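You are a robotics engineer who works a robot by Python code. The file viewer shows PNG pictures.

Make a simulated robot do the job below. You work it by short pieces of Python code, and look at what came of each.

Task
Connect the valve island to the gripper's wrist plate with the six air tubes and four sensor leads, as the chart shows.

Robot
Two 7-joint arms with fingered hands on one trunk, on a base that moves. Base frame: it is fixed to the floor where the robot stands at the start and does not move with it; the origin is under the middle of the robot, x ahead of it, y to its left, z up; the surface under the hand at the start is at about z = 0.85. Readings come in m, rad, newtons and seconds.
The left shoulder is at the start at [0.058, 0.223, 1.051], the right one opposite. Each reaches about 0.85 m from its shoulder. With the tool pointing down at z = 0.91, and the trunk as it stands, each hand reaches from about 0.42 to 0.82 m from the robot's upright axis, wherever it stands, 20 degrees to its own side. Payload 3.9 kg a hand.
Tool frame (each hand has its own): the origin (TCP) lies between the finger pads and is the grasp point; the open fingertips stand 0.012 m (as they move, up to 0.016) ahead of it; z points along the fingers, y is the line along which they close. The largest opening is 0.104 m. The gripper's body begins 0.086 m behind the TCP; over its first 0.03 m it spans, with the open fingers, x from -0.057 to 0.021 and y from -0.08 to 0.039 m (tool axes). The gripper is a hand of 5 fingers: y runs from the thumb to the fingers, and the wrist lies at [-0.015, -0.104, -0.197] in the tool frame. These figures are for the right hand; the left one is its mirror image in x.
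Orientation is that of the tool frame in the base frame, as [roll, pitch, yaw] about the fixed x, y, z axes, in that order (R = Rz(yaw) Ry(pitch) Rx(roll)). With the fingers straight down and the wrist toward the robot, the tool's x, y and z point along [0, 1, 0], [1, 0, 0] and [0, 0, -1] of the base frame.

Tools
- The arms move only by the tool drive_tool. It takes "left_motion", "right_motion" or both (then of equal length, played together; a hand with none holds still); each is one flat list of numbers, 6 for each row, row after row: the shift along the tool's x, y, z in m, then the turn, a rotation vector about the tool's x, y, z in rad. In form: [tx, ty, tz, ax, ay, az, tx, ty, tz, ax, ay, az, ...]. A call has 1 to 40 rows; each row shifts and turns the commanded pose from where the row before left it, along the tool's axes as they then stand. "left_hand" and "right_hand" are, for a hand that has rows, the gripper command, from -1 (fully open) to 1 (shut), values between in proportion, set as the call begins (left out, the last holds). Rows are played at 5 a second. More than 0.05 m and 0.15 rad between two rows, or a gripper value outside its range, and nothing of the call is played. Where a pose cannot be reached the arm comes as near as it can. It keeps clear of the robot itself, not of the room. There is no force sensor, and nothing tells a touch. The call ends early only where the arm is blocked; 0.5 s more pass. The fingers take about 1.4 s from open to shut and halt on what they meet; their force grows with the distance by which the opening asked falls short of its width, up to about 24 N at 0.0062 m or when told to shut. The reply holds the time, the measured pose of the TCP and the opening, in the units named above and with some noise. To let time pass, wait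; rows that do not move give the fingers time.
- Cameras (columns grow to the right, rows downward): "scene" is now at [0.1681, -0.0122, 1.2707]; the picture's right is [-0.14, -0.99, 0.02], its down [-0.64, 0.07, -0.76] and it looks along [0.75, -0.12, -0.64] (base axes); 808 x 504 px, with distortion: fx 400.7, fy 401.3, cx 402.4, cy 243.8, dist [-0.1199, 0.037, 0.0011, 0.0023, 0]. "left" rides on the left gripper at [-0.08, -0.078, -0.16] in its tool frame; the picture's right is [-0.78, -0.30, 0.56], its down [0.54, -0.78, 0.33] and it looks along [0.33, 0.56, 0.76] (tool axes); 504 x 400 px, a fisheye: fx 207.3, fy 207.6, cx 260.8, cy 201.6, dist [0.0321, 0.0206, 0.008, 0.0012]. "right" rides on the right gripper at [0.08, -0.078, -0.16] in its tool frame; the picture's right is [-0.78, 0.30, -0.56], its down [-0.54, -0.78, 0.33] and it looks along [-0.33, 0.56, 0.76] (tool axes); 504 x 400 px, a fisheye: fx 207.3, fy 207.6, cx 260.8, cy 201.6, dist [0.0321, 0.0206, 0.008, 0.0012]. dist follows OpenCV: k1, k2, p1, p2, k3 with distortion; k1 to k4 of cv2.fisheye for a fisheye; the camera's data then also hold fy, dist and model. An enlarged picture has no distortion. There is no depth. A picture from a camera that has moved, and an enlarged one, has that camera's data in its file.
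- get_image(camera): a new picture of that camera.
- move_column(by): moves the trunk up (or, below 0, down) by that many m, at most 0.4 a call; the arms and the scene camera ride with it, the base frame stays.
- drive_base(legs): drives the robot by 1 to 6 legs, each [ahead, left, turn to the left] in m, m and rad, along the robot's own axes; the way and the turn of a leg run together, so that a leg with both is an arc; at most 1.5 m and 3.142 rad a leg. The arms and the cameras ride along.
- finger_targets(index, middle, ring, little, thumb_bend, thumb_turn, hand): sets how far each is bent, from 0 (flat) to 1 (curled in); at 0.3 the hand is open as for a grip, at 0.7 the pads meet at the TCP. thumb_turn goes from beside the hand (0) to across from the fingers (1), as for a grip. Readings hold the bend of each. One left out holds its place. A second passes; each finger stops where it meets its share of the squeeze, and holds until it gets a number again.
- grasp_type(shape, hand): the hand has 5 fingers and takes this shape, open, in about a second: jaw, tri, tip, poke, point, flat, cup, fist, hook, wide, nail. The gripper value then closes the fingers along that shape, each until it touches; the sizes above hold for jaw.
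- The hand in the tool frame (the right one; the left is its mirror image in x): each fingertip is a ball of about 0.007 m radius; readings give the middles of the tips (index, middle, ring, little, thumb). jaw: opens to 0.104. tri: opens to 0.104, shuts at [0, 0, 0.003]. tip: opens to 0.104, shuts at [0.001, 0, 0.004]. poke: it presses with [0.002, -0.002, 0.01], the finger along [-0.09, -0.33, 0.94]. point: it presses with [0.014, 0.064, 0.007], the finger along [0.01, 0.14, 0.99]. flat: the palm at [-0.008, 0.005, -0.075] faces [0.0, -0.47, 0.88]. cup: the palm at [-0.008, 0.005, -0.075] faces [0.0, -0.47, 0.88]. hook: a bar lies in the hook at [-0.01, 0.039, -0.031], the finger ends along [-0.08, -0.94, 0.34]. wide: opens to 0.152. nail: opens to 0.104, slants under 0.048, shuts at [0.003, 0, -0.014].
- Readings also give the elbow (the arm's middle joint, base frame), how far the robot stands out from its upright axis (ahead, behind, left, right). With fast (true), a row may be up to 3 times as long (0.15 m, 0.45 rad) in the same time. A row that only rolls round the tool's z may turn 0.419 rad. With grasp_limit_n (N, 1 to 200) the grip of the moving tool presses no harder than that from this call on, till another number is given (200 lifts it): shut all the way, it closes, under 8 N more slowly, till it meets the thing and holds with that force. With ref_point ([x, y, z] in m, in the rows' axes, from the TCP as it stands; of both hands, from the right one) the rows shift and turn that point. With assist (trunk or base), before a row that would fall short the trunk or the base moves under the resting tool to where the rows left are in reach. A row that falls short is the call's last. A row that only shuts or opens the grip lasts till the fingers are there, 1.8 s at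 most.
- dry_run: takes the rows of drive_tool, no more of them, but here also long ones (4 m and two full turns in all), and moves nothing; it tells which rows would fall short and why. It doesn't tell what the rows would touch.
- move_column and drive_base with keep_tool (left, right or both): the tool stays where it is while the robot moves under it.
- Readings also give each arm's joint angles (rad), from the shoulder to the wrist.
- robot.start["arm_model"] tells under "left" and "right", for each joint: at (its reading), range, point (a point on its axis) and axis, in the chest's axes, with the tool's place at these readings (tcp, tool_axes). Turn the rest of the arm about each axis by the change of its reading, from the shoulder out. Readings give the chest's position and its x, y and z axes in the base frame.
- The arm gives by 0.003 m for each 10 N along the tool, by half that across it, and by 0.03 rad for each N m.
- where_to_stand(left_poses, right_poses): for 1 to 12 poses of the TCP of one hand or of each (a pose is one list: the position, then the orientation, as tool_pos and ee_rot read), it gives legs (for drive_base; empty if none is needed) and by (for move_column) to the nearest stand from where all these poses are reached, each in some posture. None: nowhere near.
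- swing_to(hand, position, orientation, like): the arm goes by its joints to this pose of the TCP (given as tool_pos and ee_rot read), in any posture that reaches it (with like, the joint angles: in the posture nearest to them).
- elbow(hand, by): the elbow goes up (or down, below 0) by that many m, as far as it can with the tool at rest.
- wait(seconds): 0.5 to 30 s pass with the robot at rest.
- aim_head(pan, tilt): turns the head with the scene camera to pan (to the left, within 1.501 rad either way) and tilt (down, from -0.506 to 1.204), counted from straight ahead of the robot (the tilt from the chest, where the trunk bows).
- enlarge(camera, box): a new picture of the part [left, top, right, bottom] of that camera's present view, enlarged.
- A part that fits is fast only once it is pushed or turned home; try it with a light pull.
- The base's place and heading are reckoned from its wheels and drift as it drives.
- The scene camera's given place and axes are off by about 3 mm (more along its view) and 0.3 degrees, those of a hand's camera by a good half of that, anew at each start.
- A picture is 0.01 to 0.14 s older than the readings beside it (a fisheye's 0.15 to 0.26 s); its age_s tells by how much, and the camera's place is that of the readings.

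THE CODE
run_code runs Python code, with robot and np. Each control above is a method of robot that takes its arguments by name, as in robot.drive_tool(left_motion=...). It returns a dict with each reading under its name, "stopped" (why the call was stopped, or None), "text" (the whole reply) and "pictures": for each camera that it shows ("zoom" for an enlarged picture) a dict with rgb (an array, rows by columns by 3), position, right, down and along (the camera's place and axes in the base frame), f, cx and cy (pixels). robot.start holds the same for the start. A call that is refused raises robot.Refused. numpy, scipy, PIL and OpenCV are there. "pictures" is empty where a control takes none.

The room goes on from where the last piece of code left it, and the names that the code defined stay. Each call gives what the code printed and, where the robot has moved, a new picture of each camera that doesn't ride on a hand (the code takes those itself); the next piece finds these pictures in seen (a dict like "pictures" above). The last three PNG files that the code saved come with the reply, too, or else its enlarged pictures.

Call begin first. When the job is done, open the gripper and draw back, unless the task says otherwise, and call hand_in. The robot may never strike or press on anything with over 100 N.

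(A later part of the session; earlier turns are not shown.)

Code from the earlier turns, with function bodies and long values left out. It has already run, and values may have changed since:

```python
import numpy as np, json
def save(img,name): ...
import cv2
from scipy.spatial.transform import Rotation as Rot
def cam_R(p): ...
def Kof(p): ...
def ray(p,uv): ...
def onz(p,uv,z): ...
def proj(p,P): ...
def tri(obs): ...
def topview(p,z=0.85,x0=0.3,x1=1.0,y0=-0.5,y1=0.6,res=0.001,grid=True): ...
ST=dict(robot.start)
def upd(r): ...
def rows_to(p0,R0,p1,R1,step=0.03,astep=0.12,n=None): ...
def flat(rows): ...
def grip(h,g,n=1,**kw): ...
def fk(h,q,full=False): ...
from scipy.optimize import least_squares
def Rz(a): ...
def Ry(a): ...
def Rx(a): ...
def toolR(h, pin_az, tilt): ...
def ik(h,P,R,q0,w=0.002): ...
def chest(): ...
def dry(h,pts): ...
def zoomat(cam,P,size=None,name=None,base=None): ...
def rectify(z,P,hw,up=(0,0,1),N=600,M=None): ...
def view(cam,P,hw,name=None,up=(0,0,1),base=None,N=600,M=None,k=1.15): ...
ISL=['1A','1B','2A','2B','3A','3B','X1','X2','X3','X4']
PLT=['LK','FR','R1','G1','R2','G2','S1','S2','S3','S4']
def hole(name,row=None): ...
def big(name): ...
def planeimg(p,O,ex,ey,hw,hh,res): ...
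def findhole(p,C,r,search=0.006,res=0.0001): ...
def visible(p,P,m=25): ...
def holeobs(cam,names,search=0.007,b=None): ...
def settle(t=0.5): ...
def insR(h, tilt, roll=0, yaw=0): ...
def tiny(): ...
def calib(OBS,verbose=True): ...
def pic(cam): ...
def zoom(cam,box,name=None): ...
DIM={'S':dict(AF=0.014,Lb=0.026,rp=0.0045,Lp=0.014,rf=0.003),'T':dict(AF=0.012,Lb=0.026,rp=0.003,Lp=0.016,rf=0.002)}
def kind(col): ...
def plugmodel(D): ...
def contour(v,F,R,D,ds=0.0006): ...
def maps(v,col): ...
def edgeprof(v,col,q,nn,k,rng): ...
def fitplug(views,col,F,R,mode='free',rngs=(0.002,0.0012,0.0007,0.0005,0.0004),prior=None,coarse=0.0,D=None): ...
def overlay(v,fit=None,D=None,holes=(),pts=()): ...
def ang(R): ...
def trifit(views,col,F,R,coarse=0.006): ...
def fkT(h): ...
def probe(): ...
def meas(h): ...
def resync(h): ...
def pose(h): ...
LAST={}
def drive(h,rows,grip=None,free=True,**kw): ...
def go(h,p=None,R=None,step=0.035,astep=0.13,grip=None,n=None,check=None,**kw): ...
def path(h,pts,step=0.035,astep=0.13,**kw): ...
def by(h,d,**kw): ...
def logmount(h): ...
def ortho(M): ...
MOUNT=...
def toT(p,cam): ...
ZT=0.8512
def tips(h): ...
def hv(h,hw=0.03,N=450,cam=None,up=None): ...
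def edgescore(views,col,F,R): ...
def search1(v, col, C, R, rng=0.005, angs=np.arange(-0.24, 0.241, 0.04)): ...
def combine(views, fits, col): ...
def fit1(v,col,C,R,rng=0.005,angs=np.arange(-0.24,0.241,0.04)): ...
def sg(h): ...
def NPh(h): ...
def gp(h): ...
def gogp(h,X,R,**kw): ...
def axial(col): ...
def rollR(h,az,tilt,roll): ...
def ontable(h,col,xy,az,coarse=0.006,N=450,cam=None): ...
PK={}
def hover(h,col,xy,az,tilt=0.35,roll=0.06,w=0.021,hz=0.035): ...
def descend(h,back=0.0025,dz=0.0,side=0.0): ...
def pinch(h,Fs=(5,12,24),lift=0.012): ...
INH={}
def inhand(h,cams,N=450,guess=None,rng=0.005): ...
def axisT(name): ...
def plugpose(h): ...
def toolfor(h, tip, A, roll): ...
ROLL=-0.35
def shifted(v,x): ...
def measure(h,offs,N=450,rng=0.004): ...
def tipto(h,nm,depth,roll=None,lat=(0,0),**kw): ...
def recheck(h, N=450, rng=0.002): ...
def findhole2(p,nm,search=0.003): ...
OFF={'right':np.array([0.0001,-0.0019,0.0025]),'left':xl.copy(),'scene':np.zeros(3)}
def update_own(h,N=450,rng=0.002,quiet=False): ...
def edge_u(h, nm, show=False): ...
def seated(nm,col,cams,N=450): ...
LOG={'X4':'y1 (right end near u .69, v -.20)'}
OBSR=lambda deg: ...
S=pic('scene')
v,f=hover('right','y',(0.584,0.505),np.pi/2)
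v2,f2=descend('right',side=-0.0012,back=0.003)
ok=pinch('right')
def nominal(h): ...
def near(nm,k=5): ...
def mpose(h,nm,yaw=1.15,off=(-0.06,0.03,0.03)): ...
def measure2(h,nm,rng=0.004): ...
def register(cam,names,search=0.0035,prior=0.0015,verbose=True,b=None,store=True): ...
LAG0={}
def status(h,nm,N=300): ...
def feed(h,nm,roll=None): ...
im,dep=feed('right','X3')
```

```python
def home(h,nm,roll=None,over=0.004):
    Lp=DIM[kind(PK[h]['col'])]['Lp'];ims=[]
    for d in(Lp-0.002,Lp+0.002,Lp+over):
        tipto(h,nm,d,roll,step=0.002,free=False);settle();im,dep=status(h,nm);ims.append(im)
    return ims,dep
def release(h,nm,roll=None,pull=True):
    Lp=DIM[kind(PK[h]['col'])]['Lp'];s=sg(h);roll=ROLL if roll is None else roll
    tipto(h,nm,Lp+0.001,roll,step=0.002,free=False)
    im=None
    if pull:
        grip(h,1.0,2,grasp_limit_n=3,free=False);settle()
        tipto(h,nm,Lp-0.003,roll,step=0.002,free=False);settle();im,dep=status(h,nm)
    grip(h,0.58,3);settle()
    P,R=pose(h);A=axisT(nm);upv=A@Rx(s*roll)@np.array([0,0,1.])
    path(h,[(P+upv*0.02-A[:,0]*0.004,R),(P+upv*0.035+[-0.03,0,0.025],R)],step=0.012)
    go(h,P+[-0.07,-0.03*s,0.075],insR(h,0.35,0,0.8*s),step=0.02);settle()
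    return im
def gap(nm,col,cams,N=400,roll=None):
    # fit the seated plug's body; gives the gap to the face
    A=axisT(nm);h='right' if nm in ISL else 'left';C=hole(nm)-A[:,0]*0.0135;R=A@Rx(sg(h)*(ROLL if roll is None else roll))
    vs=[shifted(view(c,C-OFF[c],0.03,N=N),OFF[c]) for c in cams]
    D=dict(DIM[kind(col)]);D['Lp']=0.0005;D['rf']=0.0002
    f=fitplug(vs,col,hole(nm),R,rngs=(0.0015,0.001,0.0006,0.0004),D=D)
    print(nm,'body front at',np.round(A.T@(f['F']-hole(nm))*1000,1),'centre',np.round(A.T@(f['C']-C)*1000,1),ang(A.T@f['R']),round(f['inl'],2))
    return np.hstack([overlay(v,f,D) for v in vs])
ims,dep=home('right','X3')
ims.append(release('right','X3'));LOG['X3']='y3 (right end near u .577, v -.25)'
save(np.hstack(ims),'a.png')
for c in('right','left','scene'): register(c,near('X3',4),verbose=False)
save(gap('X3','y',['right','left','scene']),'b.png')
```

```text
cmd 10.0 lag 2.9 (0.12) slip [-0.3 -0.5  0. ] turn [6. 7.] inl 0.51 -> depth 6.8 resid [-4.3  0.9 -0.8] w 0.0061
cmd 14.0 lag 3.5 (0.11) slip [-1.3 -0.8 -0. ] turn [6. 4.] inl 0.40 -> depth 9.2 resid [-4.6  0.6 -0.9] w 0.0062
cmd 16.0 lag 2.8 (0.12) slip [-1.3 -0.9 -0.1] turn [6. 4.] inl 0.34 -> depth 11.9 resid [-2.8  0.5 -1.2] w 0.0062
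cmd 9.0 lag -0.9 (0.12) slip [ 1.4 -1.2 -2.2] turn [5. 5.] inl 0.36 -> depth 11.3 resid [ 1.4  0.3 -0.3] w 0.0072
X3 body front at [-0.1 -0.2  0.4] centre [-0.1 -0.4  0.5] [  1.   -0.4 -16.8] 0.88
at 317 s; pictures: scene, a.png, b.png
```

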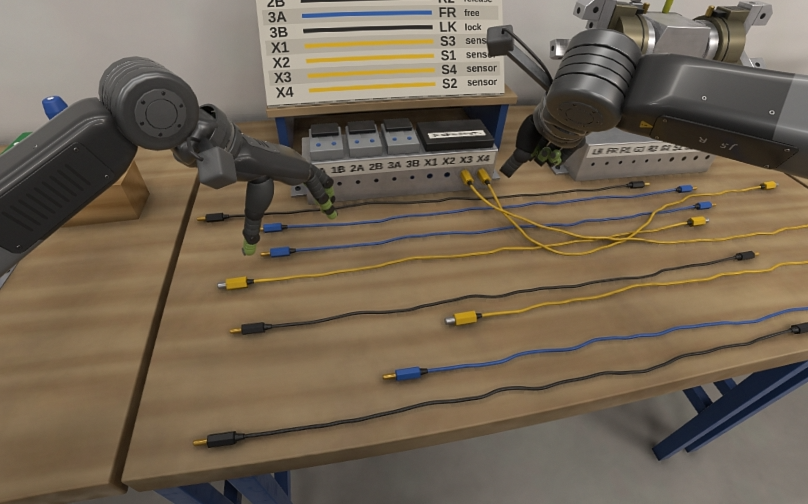

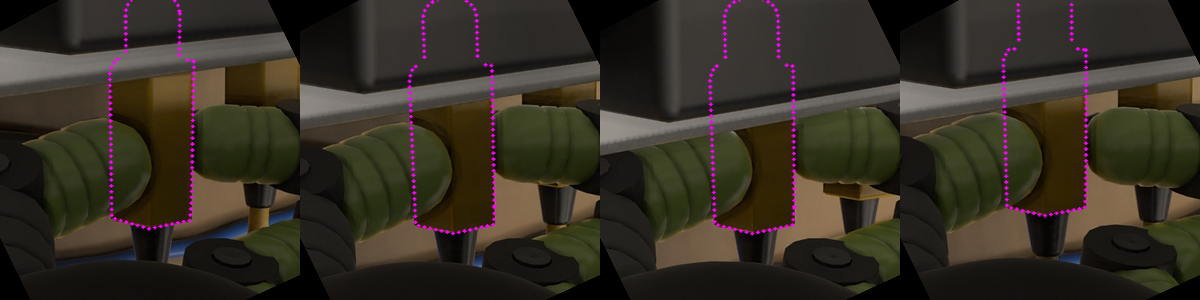

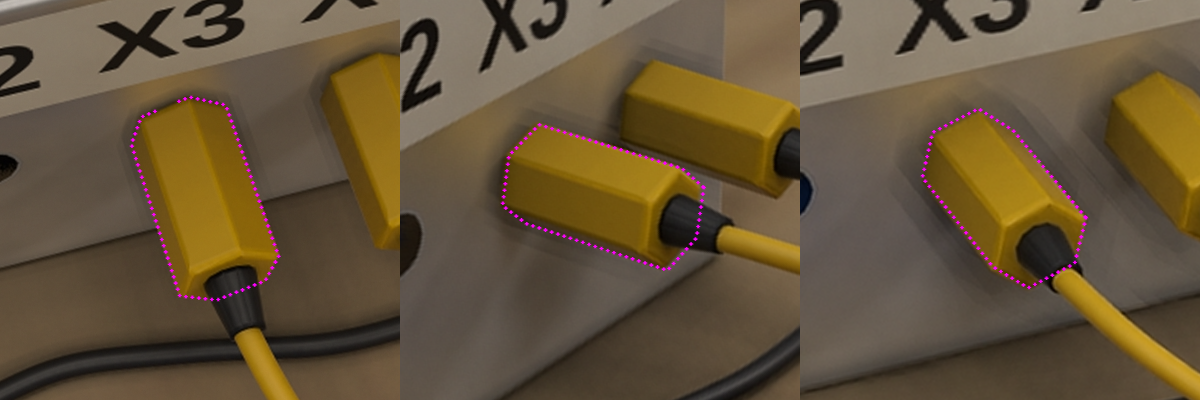

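```python
def canpick(h,xy,az,tilt=0.35):
    R=rollR(h,az,tilt,0);X=np.array([xy[0],xy[1],ZT+0.009])-R@NPh(h)
    return dry(h,[(X+[0,0,0.07],R),(X,R)]).split('\n')[0]
def take(h,col,xy,az,roll=0.03,side=0.0,back=0.003,tilt=0.35,w=0.021):
    v,f=hover(h,col,xy,az,roll=roll,tilt=tilt,w=w)
    if f['inl']<0.6: save(overlay(v,f),'a.png');print('poor fit');return False,overlay(v,f)
    v2,f2=descend(h,side=side,back=back)
    ok=pinch(h)
    if ok: nominal(h);by(h,[0,0,0.045],step=0.012)
    return ok,overlay(v2,f2)
go('left',[0.62,0.82,0.94],OBSR(65))
t=canpick('right',(0.491,0.472),np.pi/2);print(t)
if t.startswith('every'):
    ok,im=take('right','y',(0.491,0.472),np.pi/2)
    if ok:
        go('right',*mpose('right','X2'),step=0.02,astep=0.1)
        go('left',[0.62,0.70,0.92],OBSR(60));settle()
        save(np.hstack([im,measure2('right','X2')]),'a.png')
```

```text
every row is in reach
hover [0.4907 0.4743 0.8582] [91.2 -0.  -0.3] 1.0 w 0.0215
down [0.4895 0.4744 0.8582] [90.5  0.1  0.1] 0.96 [ 0.0001 -0.0005  0.0016] [0.0032, 0.0176, -0.0135] [0.0028, -0.019, -0.0156]
pinch [0.0096, 0.0093, 0.0079, 0.0076] [0.003, 0.0102, -0.013] [0.0027, -0.0138, -0.0145]
reg right [ 0.6 -0.   1.9] change [-0.5  0.6 -0. ] ['X2', 'X1', '3B', '3A', '2B'] of 5 mrad 0.3 
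reg left [ 2.5  1.3 -0.7] change [2.1 3.2 0.1] ['X2', 'X1', '3B', '3A', '2B'] of 5 mrad 0.49 
resid [0.0003 0.0003] in hand [ 0.004  -0.0012 -0.0075] was [ 0.0035 -0.0015 -0.0082] turn [-1.7  6.1  2.2] [0.82, 0.65, 0.73]
at 336 s; pictures: scene, a.png
```

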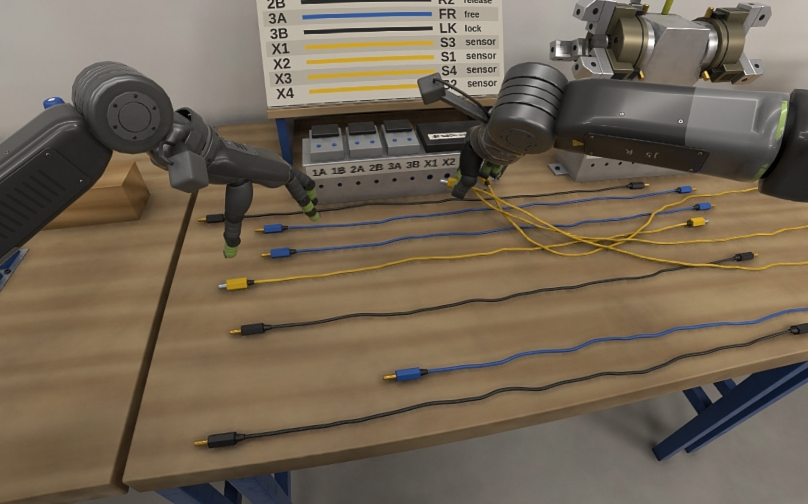

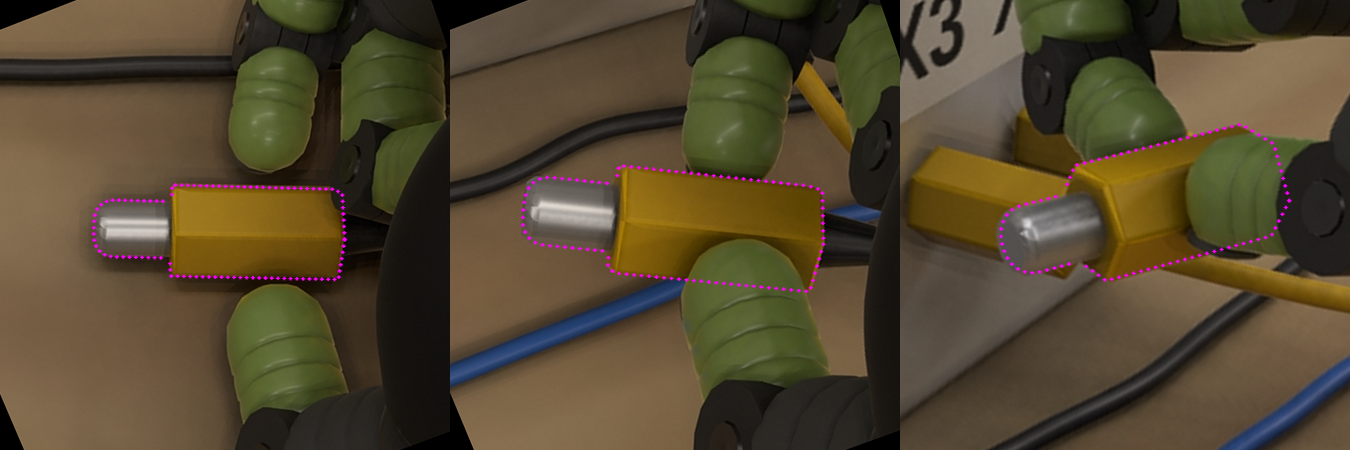

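```python
def home(h,nm,roll=None):
    Lp=DIM[kind(PK[h]['col'])]['Lp'];ims=[];last=-1
    for d in Lp+np.array([-0.002,0.002,0.004,0.0055,0.007]):
        tipto(h,nm,d,roll,step=0.002,free=False);settle();im,dep=status(h,nm);ims.append(im)
        if d>Lp+0.003 and dep>Lp-0.001 and d-dep>0.003: break
    return ims,dep
def canplug(h,nm,roll=None):
    A=axisT(nm);roll=ROLL if roll is None else roll
    return dry(h,[toolfor(h,hole(nm)+A@np.array(d),A,roll) for d in([-0.058,0,0.025],[-0.055,0,0],[0.022,0,0])]).split('\n')[0]
def plugin(h,nm,what,roll=None):
    t=canplug(h,nm,roll)
    if not t.startswith('every'): print(t);tiny();return False
    im,dep=feed(h,nm,roll)
    if dep<0.004:
        print('did not enter');tipto(h,nm,-0.006,roll,step=0.003,free=False);save(im,'a.png');return False
    ims,dep=home(h,nm,roll)
    if dep<DIM[kind(PK[h]['col'])]['Lp']-0.002:
        print('not home');tipto(h,nm,dep+0.001,roll,step=0.002,free=False);save(np.hstack([im]+ims[-1:]),'a.png');return False
    im2=release(h,nm,roll);LOG[nm]=what
    for c in('right','left','scene'): register(c,near(nm,4),verbose=False)
    g=gap(nm,PK[h]['col'],[h,'left' if h=='right' else 'right','scene'],N=300,roll=roll)
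    save(np.hstack([im[:,300:600],ims[-1],g]),'a.png');return True
plugin('right','X2','y4 (right end near u .51, v -.24)')
```

```text
reg right [-0.4  0.1  0.9] change [-1.   0.1 -1. ] ['X2', 'X1', '3B', '3A', '2B'] of 5 mrad 0.55 
recheck tip mm [ 0.3 -0.1  0. ] axis deg [ 0.  -0.2  0.2] 0.82 w 0.0076
reg right [-0.5 -0.7  1.5] change [-0.1 -0.8  0.6] ['X2', 'X1', '3B', '3A', '2B'] of 5 mrad 0.73 
recheck tip mm [ 0.3 -0.6  0.5] axis deg [-0.  -0.7  0.8] 0.83 w 0.0077
recheck tip mm [ 0.3  0.1 -0.2] axis deg [-0.   0.1 -0.1] 0.76 w 0.0077
lag0 -0.0011000000000000003
cmd 3.0 lag 0.6 (0.07) slip [-4.7 -4.  -3.4] turn [3. 1.] inl 0.72 -> depth -2.3 resid [-0.1 -0.9 -1.7] w 0.0063
cmd 6.0 lag 3.1 (0.08) slip [-5.1 -4.6 -3.8] turn [6. 2.] inl 0.67 -> depth -2.2 resid [-1.5  1.1  0. ] w 0.0062
did not enter
at 349 s; pictures: scene, a.png
```

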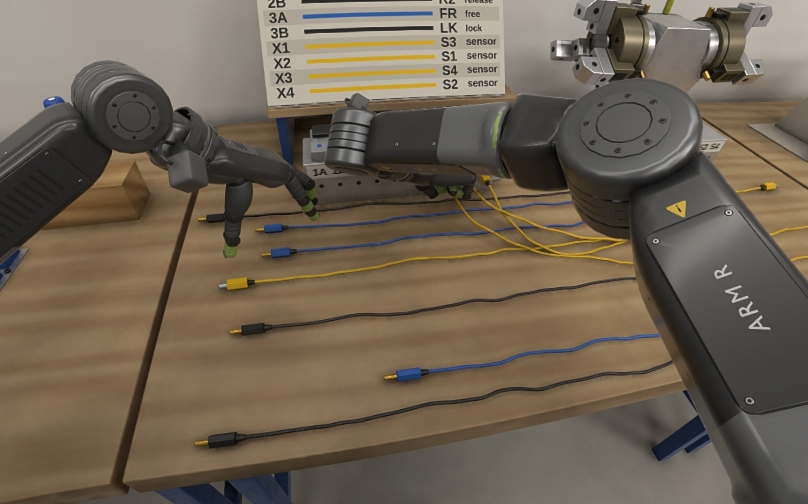

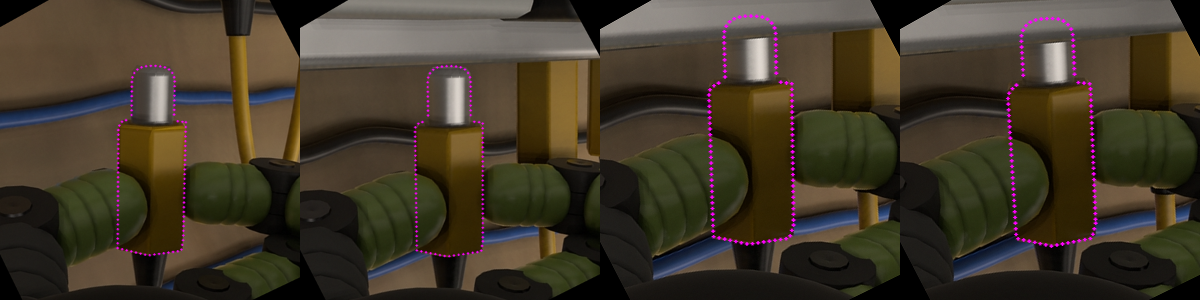

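```python
settle();v,f,_,_=recheck('right',rng=0.005)
print(ST['right_fingertips'][0],ST['right_fingertips'][4])
Rr=pic('right');z=zoom('right',[10,60,260,310])
pp=plugpose('right')
v3=view('right',hole('X3')-[0.015,0,0],0.03,N=400,up=(1,0,0))
save(np.hstack([Rr['rgb'],cv2.resize(z['rgb'],(400,400)),cv2.resize(overlay(v,pp),(400,400))]),'a.png')
save(overlay(shifted(v3,OFF['right']),dict(F=hole('X3')+[0,-0.0003,0.0004],R=axisT('X3')@Rx(-0.29),col='y')),'b.png')
```

```text
recheck tip mm [-1.5 -0.3  0.6] axis deg [-0.1 -1.8  1.9] 0.77 w 0.0065
[0.0048, 0.0096, -0.0131] [0.0036, -0.0141, -0.0147]
at 350 s; pictures: scene, a.png, b.png
```

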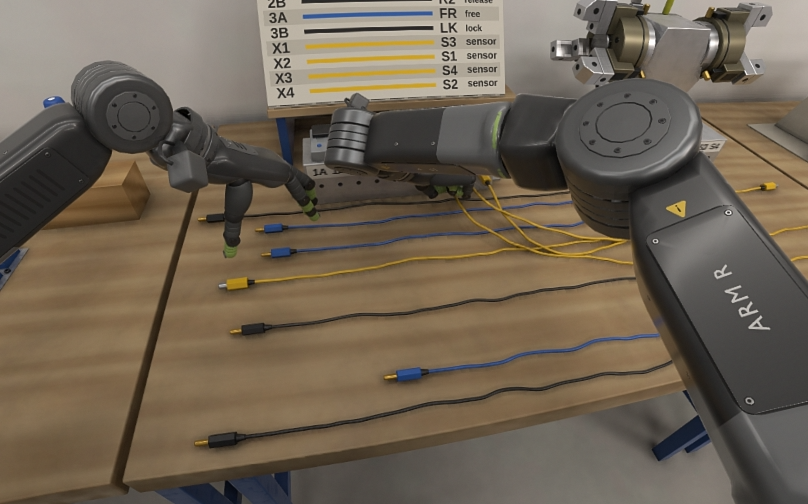

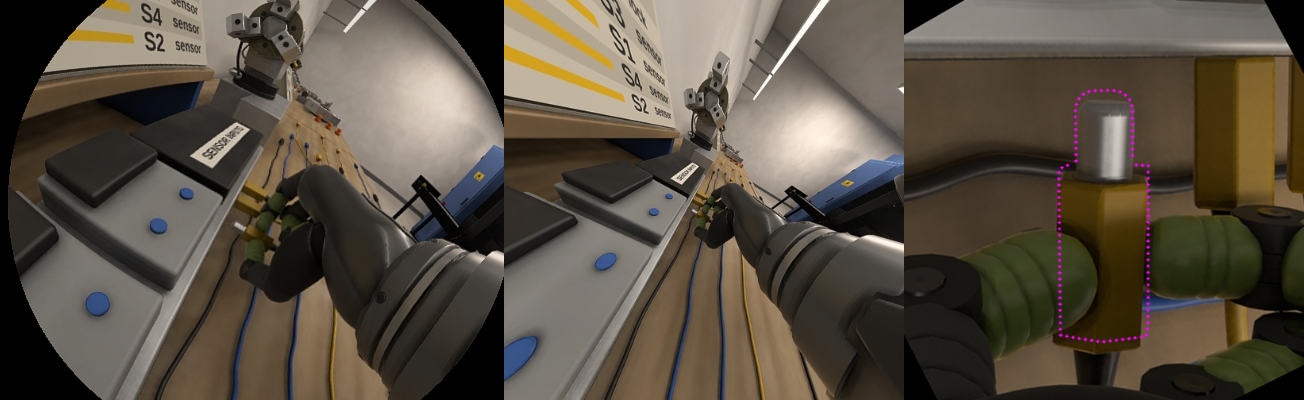

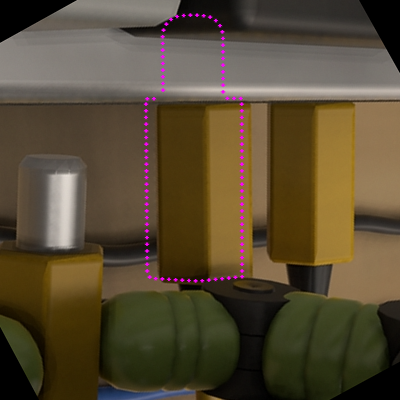

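```python
SIFT=cv2.SIFT_create(contrastThreshold=0.015,edgeThreshold=8)
def feats(p):
    if 'kp' not in p:
        g=cv2.cvtColor(np.ascontiguousarray(p['rgb']),cv2.COLOR_RGB2GRAY);g=cv2.resize(g,None,fx=2,fy=2,interpolation=cv2.INTER_CUBIC)
        yy,xx=np.mgrid[:800,:1008];m=(np.hypot(xx-521,yy-403)<485).astype(np.uint8)
        poly=np.array([[225,215],[270,175],[310,155],[360,175],[430,225],[504,235],[504,400],[370,400],[325,310],[260,315],[225,280]])
        if p['cam']=='left': poly=np.c_[521-poly[:,0],poly[:,1]]
        cv2.fillPoly(m,[poly*2],0)
        k,d=SIFT.detectAndCompute(g,m);p['kp']=((np.array([a.pt for a in k])+0.25)/2-0.5+0.0,d,np.array([a.size for a in k]))
    return p['kp']
def vo(a,b,show=False):
    # true pose of camera b, given that of a; returns the shift of the gripped point against my reckoning
    ka,da,sa=feats(a);kb,db,sb=feats(b);ra,rb=ray(a,ka),ray(b,kb);t=b['position']-a['position'];L=np.linalg.norm(t);tn=t/L
    n=np.cross(tn,ra);n/=np.linalg.norm(n,axis=1,keepdims=True)
    epi=np.abs(n@rb.T);par=(ra@tn)[:,None];dpar=np.arccos(np.clip(rb@tn,-1,1))[None]-np.arccos(np.clip(par,-1,1))
    okm=(epi<0.02+0.06*np.abs(dpar))&(dpar>-0.02)&(dpar<L/0.05)&(ra@rb.T>0.5)
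    Dm=np.sqrt(np.maximum((da**2).sum(1)[:,None]+(db**2).sum(1)[None]-2*da@db.T,0));Dm[~okm]=1e4
    j=Dm.argmin(1);s=np.sort(Dm,1);i=np.where((s[:,0]<260)&(s[:,0]<0.8*s[:,1])&(Dm.argmin(0)[j]==np.arange(len(j))))[0];j=j[i]
    A_,B_=ra[i],rb[j];w=1/(0.0008+0.00012*sa[i])
    def res(x):
        tt=t+x[:3];tt=tt/np.linalg.norm(tt);n=np.cross(tt,A_);n/=np.linalg.norm(n,axis=1,keepdims=True)
        return (n*Rot.from_rotvec(x[3:]).apply(B_)).sum(1)*w
    x=np.zeros(6)
    for fs in(6,3,1.5,1):
        def full(x):
            e=res(x)/fs;return np.r_[np.sign(e)*np.sqrt(np.log1p(e**2))*1.0,x[:3]/0.002,x[3:]/0.01,x[:3]@tn/0.0001]
        sol=least_squares(full,x,x_scale=1e-3);x=sol.x
    e=res(x);inl=np.abs(e)<2;cov=np.linalg.inv(sol.jac.T@sol.jac)
    return x,int(inl.sum()),len(i),np.sqrt(np.diag(cov)),(ka[i][inl],kb[j][inl])
def vooff(h,a,b):
    x,ni,n,sd,m=vo(a,b);tip=plugpose(h)['tip'];o=x[:3]+np.cross(x[3:],tip-b['position'])
    print('vo cam mm',np.round(x[:3]*1000,2),'rot mrad',np.round(x[3:]*1000,1),'tip mm',np.round(o*1000,2),ni,'of',n,'sd',np.round(sd*1000,2))
    return o,x,ni,m
def nbfit(h,nb,col,off):
    A=axisT(nb);C=hole(nb)-A[:,0]*0.0135;v=shifted(view(h,C-off,0.025,N=300,up=(1,0,0)),off)
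    D=dict(DIM[kind(col)]);D['Lp']=0.0005;D['rf']=0.0002
    f=fitplug([v],col,hole(nb),A@Rx(sg(h)*-0.3),rngs=(0.002,0.0012,0.0006,0.0004),D=D)
    a=C-v['position'];a/=np.linalg.norm(a);pr=np.cross(A[:,0],a);pr/=np.linalg.norm(pr)
    d=ray(v,proj(v,f['C'])[0])[0];print('neighbour seen off by %.2f mm along'%(((d*((C-v['position'])@a)/(d@a)+v['position']-C)@pr)*1000),np.round(pr,2),round(f['inl'],2))
    return overlay(v,f,D)
update_own('right',rng=0.004)
ims=[]
for it in range(2):
    tipto('right','X2',-0.055,step=0.012,free=False);tipto('right','X2',-0.044,step=0.008,free=False);settle()
    register('right',near('X2'),0.003);Fa=pic('right')
    tipto('right','X2',-0.004,step=0.01,free=False);settle();Fb=pic('right')
    o,x_,ni,m=vooff('right',Fa,Fb)
    nbfit('right','X3','y',OFF['right']);ims.append(nbfit('right','X3','y',OFF['right']+o));print('lag',-edge_u('right','X2')[0])
im=Fb['rgb'].copy()
for p_,q_ in zip(*m): cv2.line(im,tuple(np.int32(p_)),tuple(np.int32(q_)),(255,0,0),1)
save(np.hstack([im]+[cv2.resize(i,(400,400)) for i in ims]),'a.png')
```

```text
recheck tip mm [-1.5 -0.3  0.6] axis deg [-0.1 -1.8  1.9] 0.79 w 0.0065
reg right [1.3 0.1 2.6] change [1.8 0.8 1.1] ['X2', 'X1', '3B', '3A', '2B'] of 5 mrad 0.38 
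vo cam mm [-0.03 -0.37 -0.89] rot mrad [-0.1 -0.5  3.6] tip mm [ 0.51 -0.39 -0.87] 318 of 423 sd [0.1  0.12 0.09 0.22 0.37 1.85]
neighbour seen off by -1.02 mm along [-0.    0.61 -0.79] 0.74
neighbour seen off by -0.56 mm along [-0.    0.61 -0.8 ] 0.78
lag 0.0014999999999999996
reg right [-0.3  0.3  0.7] change [-1.6  0.3 -1.9] ['X2', 'X1', '3B', '3A', '2B'] of 5 mrad 0.27 
vo cam mm [-0.01  0.29  0.13] rot mrad [-0.3  0.   2.1] tip mm [0.27 0.25 0.17] 264 of 373 sd [0.1  0.11 0.11 0.21 0.38 1.43]
neighbour seen off by -0.67 mm along [-0.    0.61 -0.79] 0.73
neighbour seen off by -0.66 mm along [-0.    0.61 -0.79] 0.82
lag 0.0007999999999999995
at 359 s; pictures: scene, a.png
```

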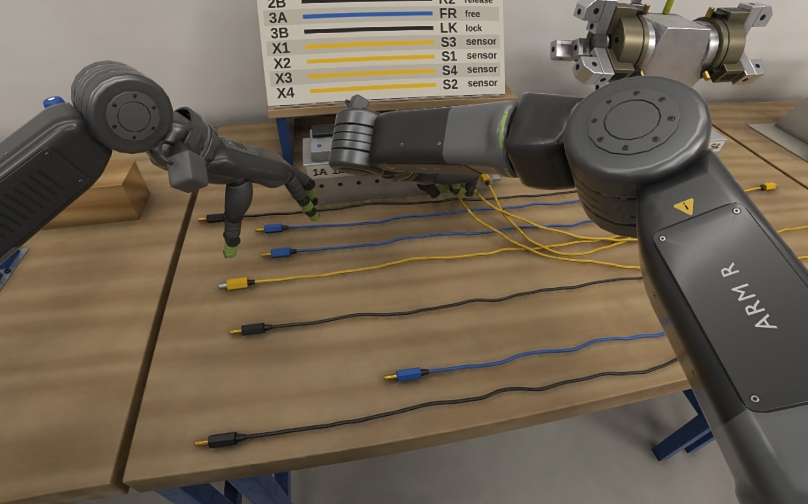

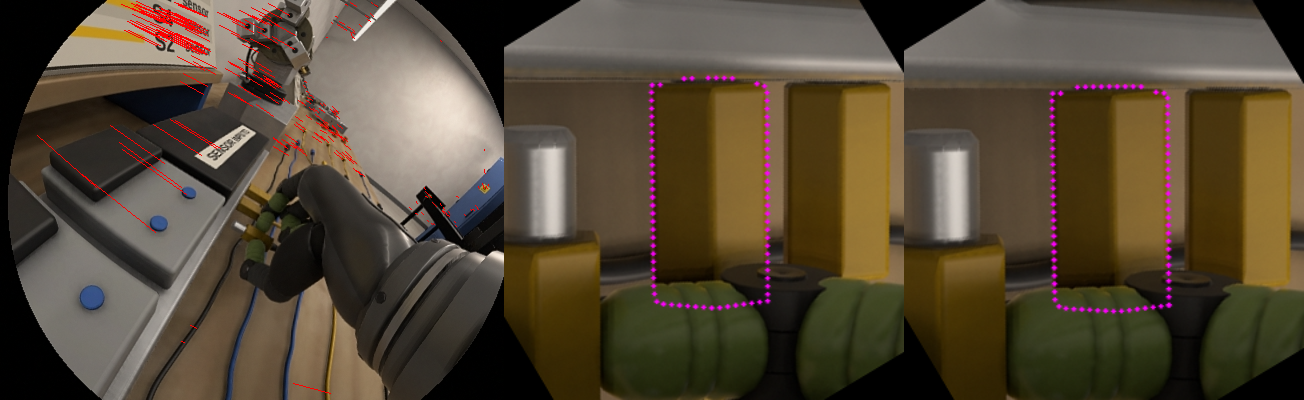

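```python
REF={}
def track(h,nm):
    Fa,Oa=REF[h];x,ni,n,sd,m=vo(Fa,pic(h));b=pose(h);cam=b[0]+b[1]@MOUNT[h][0];tip=plugpose(h)['tip']
    o=x[:3]+np.cross(x[3:],tip-cam);u0=OFF[h][0];OFF[h]=Oa+o
    e,c=edge_u(h,nm)
    if c>0.04 and abs(e+EDGE0)<0.004: OFF[h][0]+=e+EDGE0
    err=axisT(nm).T@(tip+OFF[h]-hole(nm))
    print('track tip',np.round(err*1000,2),'n',ni,'sd',np.round(sd[1:3]*1000,2),'edge %.1f (%.2f)'%(e*1000,c))
    return err,ni
EDGE0=0.0006
def feed(h,nm,roll=None,first=True):
    if first: tipto(h,nm,-0.058,roll,lat=(0,0.025),step=0.02,astep=0.1)
    tipto(h,nm,-0.057,roll,step=0.012,free=False);settle()
    register(h,near(nm));update_own(h,rng=0.003)
    tipto(h,nm,-0.046,roll,step=0.008,free=False);settle()
    ok,_=register(h,near(nm),0.003);REF[h]=(pic(h),OFF[h].copy());v0,f0=update_own(h)
    if not ok: print('no registration');return overlay(v0,f0),-1
    tipto(h,nm,-0.005,roll,step=0.01,free=False);settle()
    v,f=update_own(h);ims=[cv2.resize(overlay(v0,f0),(300,300)),cv2.resize(overlay(v,f),(300,300))]
    err,ni=track(h,nm)
    for it in range(6):
        tipto(h,nm,-0.0013,roll,step=0.002,free=False);settle();err,ni=track(h,nm)
        if np.hypot(err[1],err[2])<0.0004: break
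    LAG0[h]=EDGE0
    for d in(0.002,0.005):
        tipto(h,nm,d,roll,step=0.0012,free=False);settle();im,dep=status(h,nm);ims.append(im)
        if dep<d-0.002: break
    return np.hstack(ims),dep
def plugin(h,nm,what,roll=None,first=True):
    t=canplug(h,nm,roll)
    if not t.startswith('every'): print(t);tiny();return False
    im,dep=feed(h,nm,roll,first)
    if dep<0.003:
        print('did not enter')
        if dep>-1: tipto(h,nm,-0.006,roll,step=0.003,free=False)
        save(im,'a.png');return False
    return finish(h,nm,what,roll,im)
def finish(h,nm,what,roll=None,im=None):
    ims,dep=home(h,nm,roll)
    if dep<DIM[kind(PK[h]['col'])]['Lp']-0.002:
        print('not home');tipto(h,nm,dep+0.001,roll,step=0.002,free=False);save(np.hstack(ims),'a.png');return False
    im2=release(h,nm,roll);LOG[nm]=what
    for c in('right','left','scene'): register(c,near(nm,4),verbose=False)
    g=gap(nm,PK[h]['col'],[h,'left' if h=='right' else 'right','scene'],N=300,roll=roll)
    save(np.hstack([ims[-1],g]),'a.png');return True
plugin('right','X2','y4 (right end near u .51, v -.24)',first=False)
```

```text
reg right [0.2 0.7 0.8] change [0.5 0.4 0.1] ['X2', 'X1', '3B', '3A', '2B'] of 5 mrad 0.24 
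recheck tip mm [-0.6  0.1  0.1] axis deg [-0.   0.3 -0.3] 0.8 w 0.0064
reg right [0.7 0.5 0.3] change [ 0.5 -0.2 -0.5] ['X2', 'X1', '3B', '3A', '2B'] of 5 mrad 0.26 
recheck tip mm [ 0. -0.  0.] axis deg [-0.   0.1 -0.1] 0.8 w 0.0064
recheck tip mm [ 0.4 -0.  -0.1] axis deg [-0.   0.1 -0.1] 0.78 w 0.0064
track tip [-5.28  0.93  0.67] n 307 sd [0.1  0.09] edge -1.4 (0.07)
track tip [-0.89 -1.54  0.19] n 260 sd [0.07 0.1 ] edge -1.3 (0.07)
track tip [-1.45  1.46 -0.38] n 302 sd [0.07 0.08] edge -0.9 (0.06)
track tip [-0.49  0.58  0.09] n 290 sd [0.12 0.09] edge -0.3 (0.07)
track tip [-2.25  0.03  0.64] n 272 sd [0.1  0.09] edge -1.3 (0.08)
track tip [-1.08 -0.35 -0.71] n 288 sd [0.12 0.05] edge -1.2 (0.07)
track tip [-0.74 -0.4   0.03] n 292 sd [0.1  0.08] edge -0.6 (0.07)
cmd 2.0 lag -5.8 (0.13) slip [-1.4 -3.5 -3.3] turn [1. 1.] inl 0.72 -> depth 6.4 resid [ 0.2  0.  -0.3] w 0.0064
cmd 5.0 lag -3.4 (0.12) slip [-2.2 -3.7 -2.9] turn [ 3. -0.] inl 0.64 -> depth 6.2 resid [ 0.   0.4 -1.2] w 0.0066
cmd 10.0 lag 1.5 (0.08) slip [-1.  -1.5 -0.3] turn [8. 4.] inl 0.55 -> depth 7.5 resid [-2.4  0.1 -2.3] w 0.0063
cmd 14.0 lag 3.5 (0.12) slip [-2.5 -0.1  1. ] turn [6. 3.] inl 0.46 -> depth 8.0 resid [-2.9  1.1 -1.7] w 0.0063
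cmd 16.0 lag 2.7 (0.13) slip [-2.9 -0.4  0.6] turn [6. 3.] inl 0.40 -> depth 10.4 resid [-2.8 -0.2 -1.4] w 0.0063
cmd 17.5 lag 2.5 (0.11) slip [-2.8 -0.2  0.9] turn [6. 3.] inl 0.37 -> depth 12.2 resid [-1.9  0.1 -1.8] w 0.0063
cmd 9.0 lag -0.3 (0.14) slip [ 2.3 -1.2 -1.7] turn [6. 6.] inl 0.42 -> depth 11.6 resid [1.8 1.5 0.1] w 0.0076
X2 body front at [-0.8  0.   0.5] centre [-0.8 -0.2  0.4] [  0.8   0.4 -20.5] 0.92
at 389 s; pictures: scene, a.png
```

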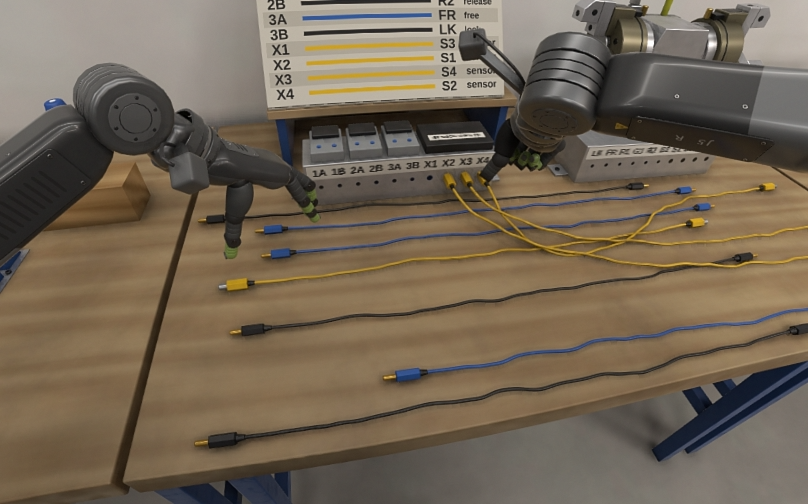

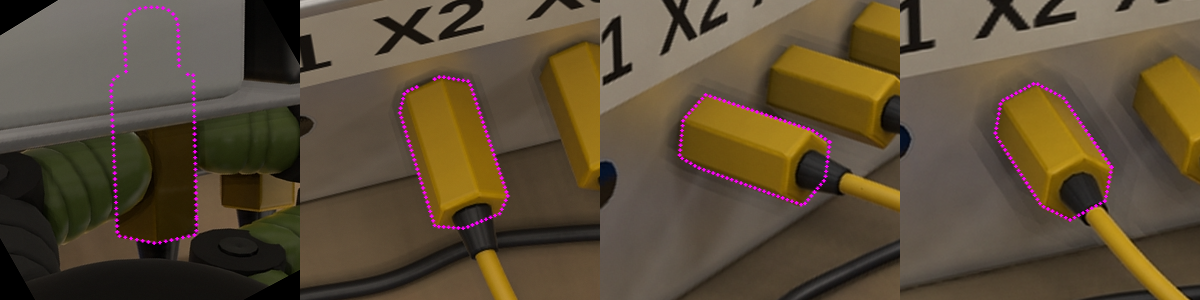

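```python
def vo_full(a,b):
    x,ni,n,sd,(ka,kb)=vo(a,b);return x,ni,sd,ka,kb
def makemap(h,Fa,Oa,F1,x,du):
    # landmarks from the two pictures, kept with the descriptors of the second
    _,_,_,ka,kb=vo_full(Fa,F1);o1=Fa['position']+Oa;o2=F1['position']+Oa+x[:3]+[du,0,0]
    ra=ray(Fa,ka);rb=Rot.from_rotvec(x[3:]).apply(ray(F1,kb));t=o2-o1
    c=(ra*rb).sum(1);s2=np.maximum(1-c**2,1e-9);d2=((ra@t)*c-(rb@t))/s2;d2=np.where((d2<0)|(d2>5),5,d2)
    k,des,sz=feats(F1);idx=[np.argmin(np.abs(k-q).sum(1)) for q in kb]
    return dict(X=o2+rb*d2[:,None],des=des[idx],sz=sz[idx])
def pnp(M,b,off):
    k,des,sz=feats(b);rb=ray(b,k);o=b['position']+off;d=M['X']-o;D=np.linalg.norm(d,axis=1);d=d/D[:,None]
    okm=np.arccos(np.clip(d@rb.T,-1,1))<(0.02+0.007/D)[:,None]
    Dm=np.sqrt(np.maximum((M['des']**2).sum(1)[:,None]+(des**2).sum(1)[None]-2*M['des']@des.T,0));Dm[~okm]=1e4
    j=Dm.argmin(1);s=np.sort(Dm,1);i=np.where((s[:,0]<250)&(s[:,0]<0.8*s[:,1]))[0];j=j[i];X=M['X'][i];B=rb[j];w=1/(0.0008+0.00012*sz[j])
    def res(x):
        d=X-o-x[:3];d=d/np.linalg.norm(d,axis=1,keepdims=True);return (d-Rot.from_rotvec(x[3:]).apply(B))*w[:,None]
    x=np.zeros(6)
    for fs in(10,4,2,1):
        def full(x):
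            e=res(x)/fs;n2=(e**2).sum(1)+1e-12;return np.r_[(e*np.sqrt(np.log1p(n2)/n2)[:,None]).ravel(),x[:3]/0.005,x[3:]/0.02]
        x=least_squares(full,x,x_scale=1e-3).x
    return x,int((np.linalg.norm(res(x),axis=1)<2.5).sum())
MAP={};TRUE={}
def where(h,nm):
    b=pic(h);x,n=pnp(MAP[h],b,OFF[h]);tip=plugpose(h)['tip']
    o=x[:3]+np.cross(x[3:],tip-b['position']);TRUE[h]=(o,x[3:],n)
    return axisT(nm).T@(tip+OFF[h]+o-hole(nm)),o,n
def status(h,nm,N=300):
    P,R=pose(h);pp=plugpose(h);v=view(h,pp['C']-pp['R'][:,0]*0.002,0.026,N=N,up=(1,0,0));A=axisT(nm)
    err,o,n=where(h,nm);cmd=(pp['tip']+OFF[h]-hole(nm))@A[:,0]
    f=fit1(v,pp['col'],pp['C'],pp['R'],0.005,np.arange(-0.12,0.121,0.04))
    rear=lambda g:g['C']-g['R'][:,0]*0.0135
    a=rear(pp)-v['position'];D=np.linalg.norm(a);a/=D;d=ray(v,proj(v,rear(f))[0])[0];mv=A.T@(d*D/(d@a)-a*D)
    dep=err[0]+mv[0]
    print('cmd %.1f hand'%(cmd*1000),np.round(err*1000,1),'n',n,'rear moved',np.round(mv*1000,1),'inl %.2f -> depth %.1f'%(f['inl'],dep*1000),'w',ST[h+'_grip_width'],'chest z',ST['chest position'][2])
    return overlay(v,f),dep
def feed(h,nm,roll=None,first=True):
    if first: tipto(h,nm,-0.058,roll,lat=(0,0.025),step=0.02,astep=0.1)
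    tipto(h,nm,-0.057,roll,step=0.012,free=False);settle()
    register(h,near(nm));update_own(h,rng=0.003);hist=[OFF[h].copy()]
    tipto(h,nm,-0.046,roll,step=0.008,free=False);settle()
    ok,_=register(h,near(nm),0.003);Fa,Oa=pic(h),OFF[h].copy();v0,f0=update_own(h)
    if not ok: print('no registration');return overlay(v0,f0),-1
    hist.append(Oa);OFF[h]=np.mean(hist,0)
    tipto(h,nm,-0.005,roll,step=0.01,free=False);settle()
    v,f=update_own(h);ims=[cv2.resize(overlay(v0,f0),(300,300)),cv2.resize(overlay(v,f),(300,300))]
    F1=pic(h);x,ni,sd,_,_=vo_full(Fa,F1);keep=OFF[h].copy()
    OFF[h]=Oa+x[:3]+np.cross(x[3:],hole(nm)-F1['position'])*[1,0,0];e,c=edge_u(h,nm)
    du=(e+EDGE0)*1.0 if c>0.04 and abs(e+EDGE0)<0.0025 else 0.0
    print('vo',np.round(x*1000,1),ni,'sd',np.round(sd[1:3]*1000,2),'edge %.1f (%.2f)'%(e*1000,c))
    MAP[h]=makemap(h,Fa,Oa,F1,x,du*0.7);OFF[h]=keep
    for it in range(8):
        err,o,n=where(h,nm);hist.append(OFF[h]+o);print('  tip',np.round(err*1000,2),n,'chest z',ST['chest position'][2])
        if it and np.hypot(err[1],err[2])<0.0005: break
        OFF[h]=np.mean(hist[-4:],0)
        tipto(h,nm,-0.0016+0.0002*(it%2),roll,step=0.002,free=False);settle()
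    for d in(0.002,0.005):
        tipto(h,nm,d,roll,step=0.0012,free=False);settle();im,dep=status(h,nm);ims.append(im)
        if dep<d-0.0022: break
    return np.hstack(ims),dep
def lobs(v,deg=60,u=0.62,z=0.92):
    p=pose('left')[0];go('left',[u,v,z],OBSR(deg));settle()
go('left',[0.60,1.0,0.97],OBSR(75))
t=canpick('right',(0.594,0.765),np.pi/2);print(t)
if t.startswith('every'):
    ok,im=take('right','y',(0.594,0.765),np.pi/2)
    if ok:
        PM,RM=mpose('right','X1');P,R=pose('right')
        path('right',[([0.60,0.62,0.93],R),(PM,RM)],step=0.02,astep=0.1)
        lobs(0.73)
        save(np.hstack([im,measure2('right','X1')]),'a.png');print(canplug('right','X1'))
```

```text
every row is in reach
hover [0.5911 0.7604 0.8582] [91.5 -0.  -0.2] 0.8 w 0.0218
down [0.5911 0.7615 0.8582] [90.9  0.   0. ] 0.96 [ 0.0014  0.0001 -0.0008] [0.0027, 0.0179, -0.0131] [0.0018, -0.0186, -0.015]
pinch [0.01, 0.0096, 0.0077, 0.0072] [0.0047, 0.0104, -0.0129] [0.0025, -0.0128, -0.015]
reg right [-0.8 -0.2  1.3] change [-0.   0.7 -0.6] ['X1', '3B', '3A', '2B', '2A'] of 5 mrad 0.79 
reg left [ 1.7  1.7 -1.5] change [-0.3  0.7 -1. ] ['X1', '3B', '3A', '2B', '2A'] of 5 mrad 0.43 
resid [0.0002 0.0002] in hand [ 0.0056 -0.0012 -0.0076] was [ 0.0035 -0.0015 -0.0082] turn [-0.2  8.6  2.3] [0.84, 0.66, 0.71]
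every row is in reach
at 413 s; pictures: scene, a.png
```

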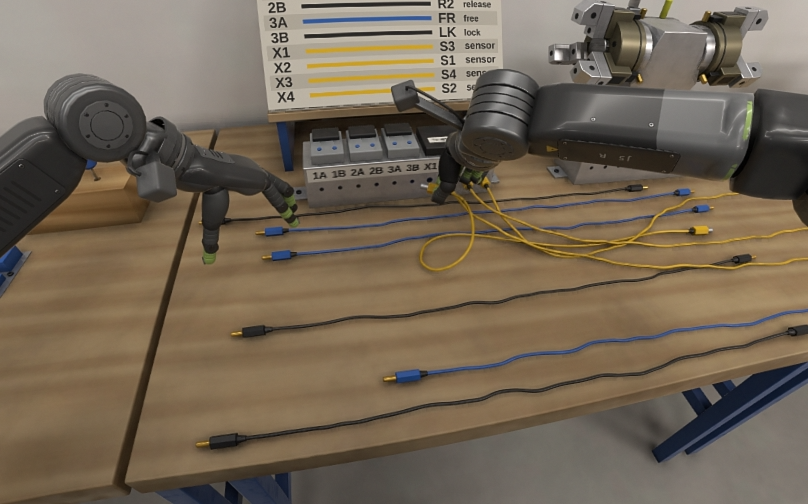

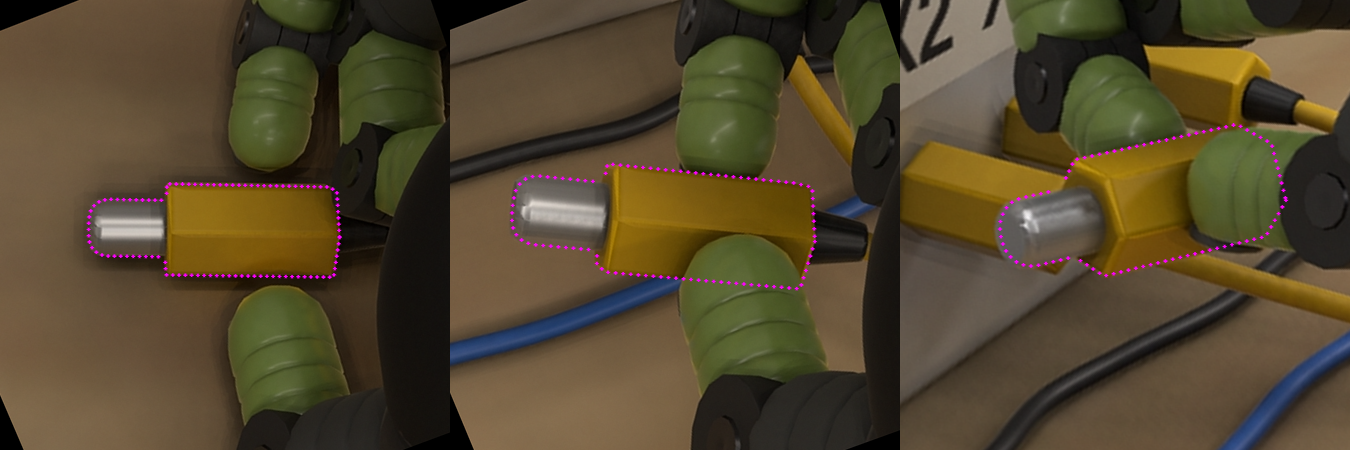

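```python
go('left',[0.60,1.0,0.97],OBSR(75))
def carry(h,pts,step=0.02):
    # points: (u, v, z of the grip, azimuth of the pin)
    o=[]
    for u,v,z,az in pts:
        R=rollR(h,az,0.26,0);o.append((np.array([u,v,z])-R@NPh(h),R))
    t=dry(h,o).split('\n')[0]
    if not t.startswith('every'): print(t);return False
    path(h,o,step=step,astep=0.1);settle();return True
carry('right',[(0.61,0.60,0.93,1.5),(0.59,0.76,0.91,1.57)])
S1=pic('scene')
carry('right',[(0.56,0.765,0.90,1.3),(0.60,0.75,0.90,0.7),(0.67,0.68,0.90,0.6)])
S2=pic('scene');Lf=pic('left')
save(np.hstack([topview(S1,z=0.855,x0=0.35,x1=0.8,y0=0.1,y1=0.9),topview(Lf,z=0.855,x0=0.35,x1=0.8,y0=0.1,y1=0.9)]),'a.png')
```

```text
at 424 s; pictures: scene, a.png
```

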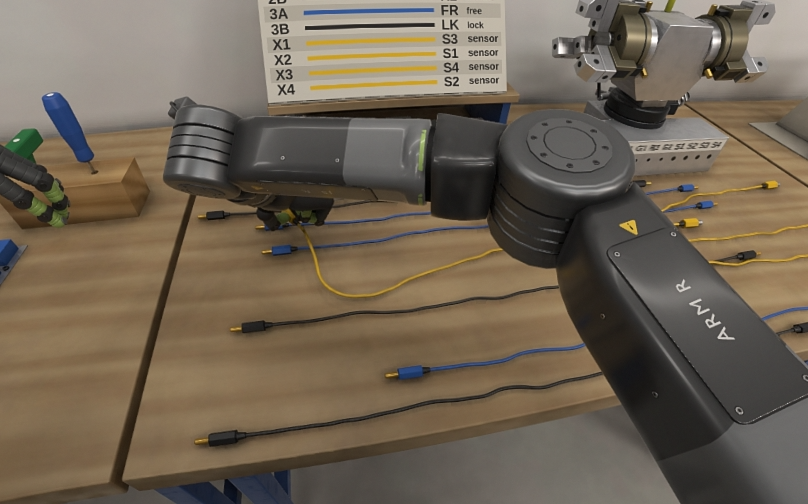

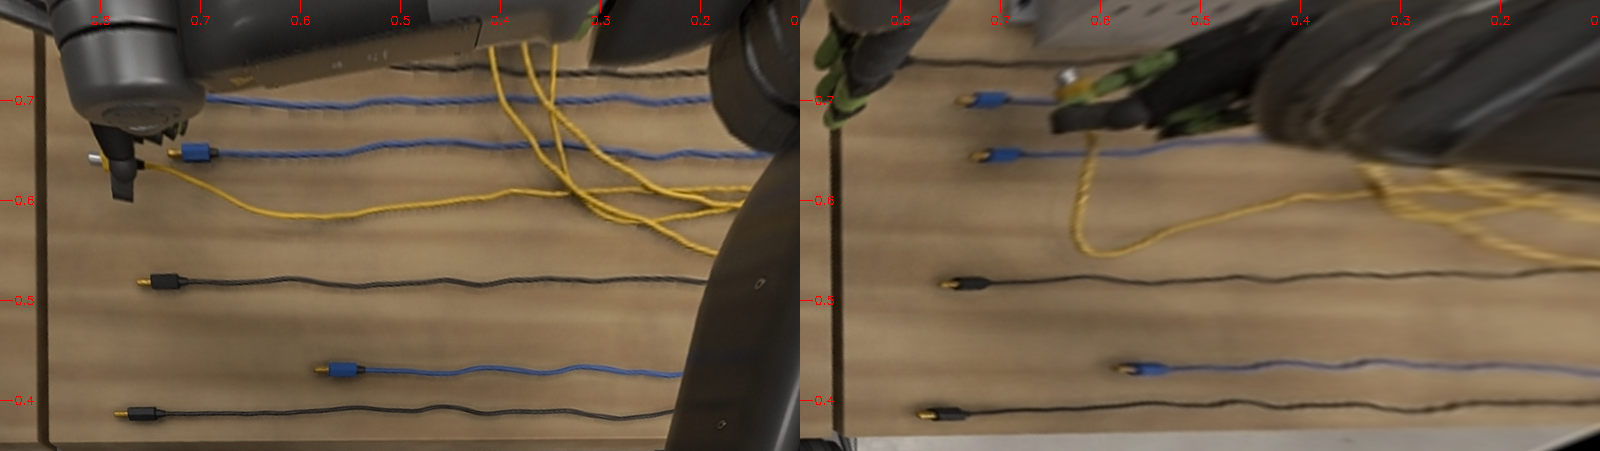

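```python
carry('right',[(0.675,0.60,0.905,0.35),(0.675,0.52,0.91,0.2),(0.675,0.47,0.915,0.3)])
go('right',*mpose('right','X1',yaw=0.9),step=0.02,astep=0.1)
lobs(0.73)
im=measure2('right','X1');save(im,'b.png')
plugin('right','X1','y2 (right end near u .61, v .01)')
```

```text
reg right [-0.1 -1.1  1.9] change [ 0.7 -0.9  0.6] ['X1', '3B', '3A', '2B', '2A'] of 5 mrad 0.34 
reg left [-0.4  0.7 -0.4] change [-2.1 -1.   1.1] ['X1', '3B', '3A', '2B', '2A'] of 5 mrad 0.64 
resid [0.0003 0.0003] in hand [ 0.005  -0.0011 -0.0062] was [ 0.0056 -0.0012 -0.0076] turn [-2.3  7.3  1.5] [0.81, 0.67, 0.73]
reg right [-0.3  1.1  2.2] change [-0.2  2.3  0.4] ['X1', '3B', '3A', '2B', '2A'] of 5 mrad 0.51 
recheck tip mm [ 0.2  0.  -0.1] axis deg [-0.  0. -0.] 0.83 w 0.007
reg right [-0.5  0.7  2.3] change [-0.2 -0.4  0.1] ['X1', '3B', '3A', '2B', '2A'] of 5 mrad 0.65 
recheck tip mm [-0.2  0.   0. ] axis deg [-0.   0.1 -0.1] 0.8 w 0.007
recheck tip mm [ 0.3 -0.  -0.1] axis deg [ 0. -0.  0.] 0.77 w 0.007
vo [-0.   1.  -0.7 -2.4 -3.5 -0.6] 279 sd [0.09 0.1 ] edge -0.8 (0.08)
  tip [-4.78  0.55 -0.41] 244 chest z 1.0614
  tip [-0.84  0.69 -0.7 ] 161 chest z 1.0614
  tip [-0.93 -0.34  0.23] 167 chest z 1.0614
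cmd 2.0 hand [ 2.3 -0.6 -0.1] n 157 rear moved [-0.5  0.3 -0.1] inl 0.62 -> depth 1.8 w 0.0069 chest z 1.0614
cmd 5.0 hand [ 4.5 -1.8 -0.8] n 152 rear moved [-0.9  1.2 -0.9] inl 0.57 -> depth 3.6 w 0.0073 chest z 1.0614
cmd 10.0 hand [ 7.5 -1.2 -0.4] n 145 rear moved [-1.7  1.9 -1.2] inl 0.54 -> depth 5.8 w 0.0066 chest z 1.0614
cmd 14.0 hand [ 9.8 -1.4 -0.2] n 152 rear moved [-2.   1.6 -0.9] inl 0.47 -> depth 7.8 w 0.0066 chest z 1.061
cmd 16.0 hand [13.1 -1.4 -0.3] n 140 rear moved [-1.9  1.2 -0.5] inl 0.36 -> depth 11.3 w 0.0066 chest z 1.061
cmd 9.0 hand [ 9.3 -1.7 -0.8] n 140 rear moved [ 2.2  0.1 -0.9] inl 0.38 -> depth 11.5 w 0.0072 chest z 1.0613
X1 body front at [-1.  -0.2  0.2] centre [-0.9 -0.6 -0.1] [  1.8   1.2 -20.7] 0.92
at 459 s; pictures: scene, b.png, a.png
```

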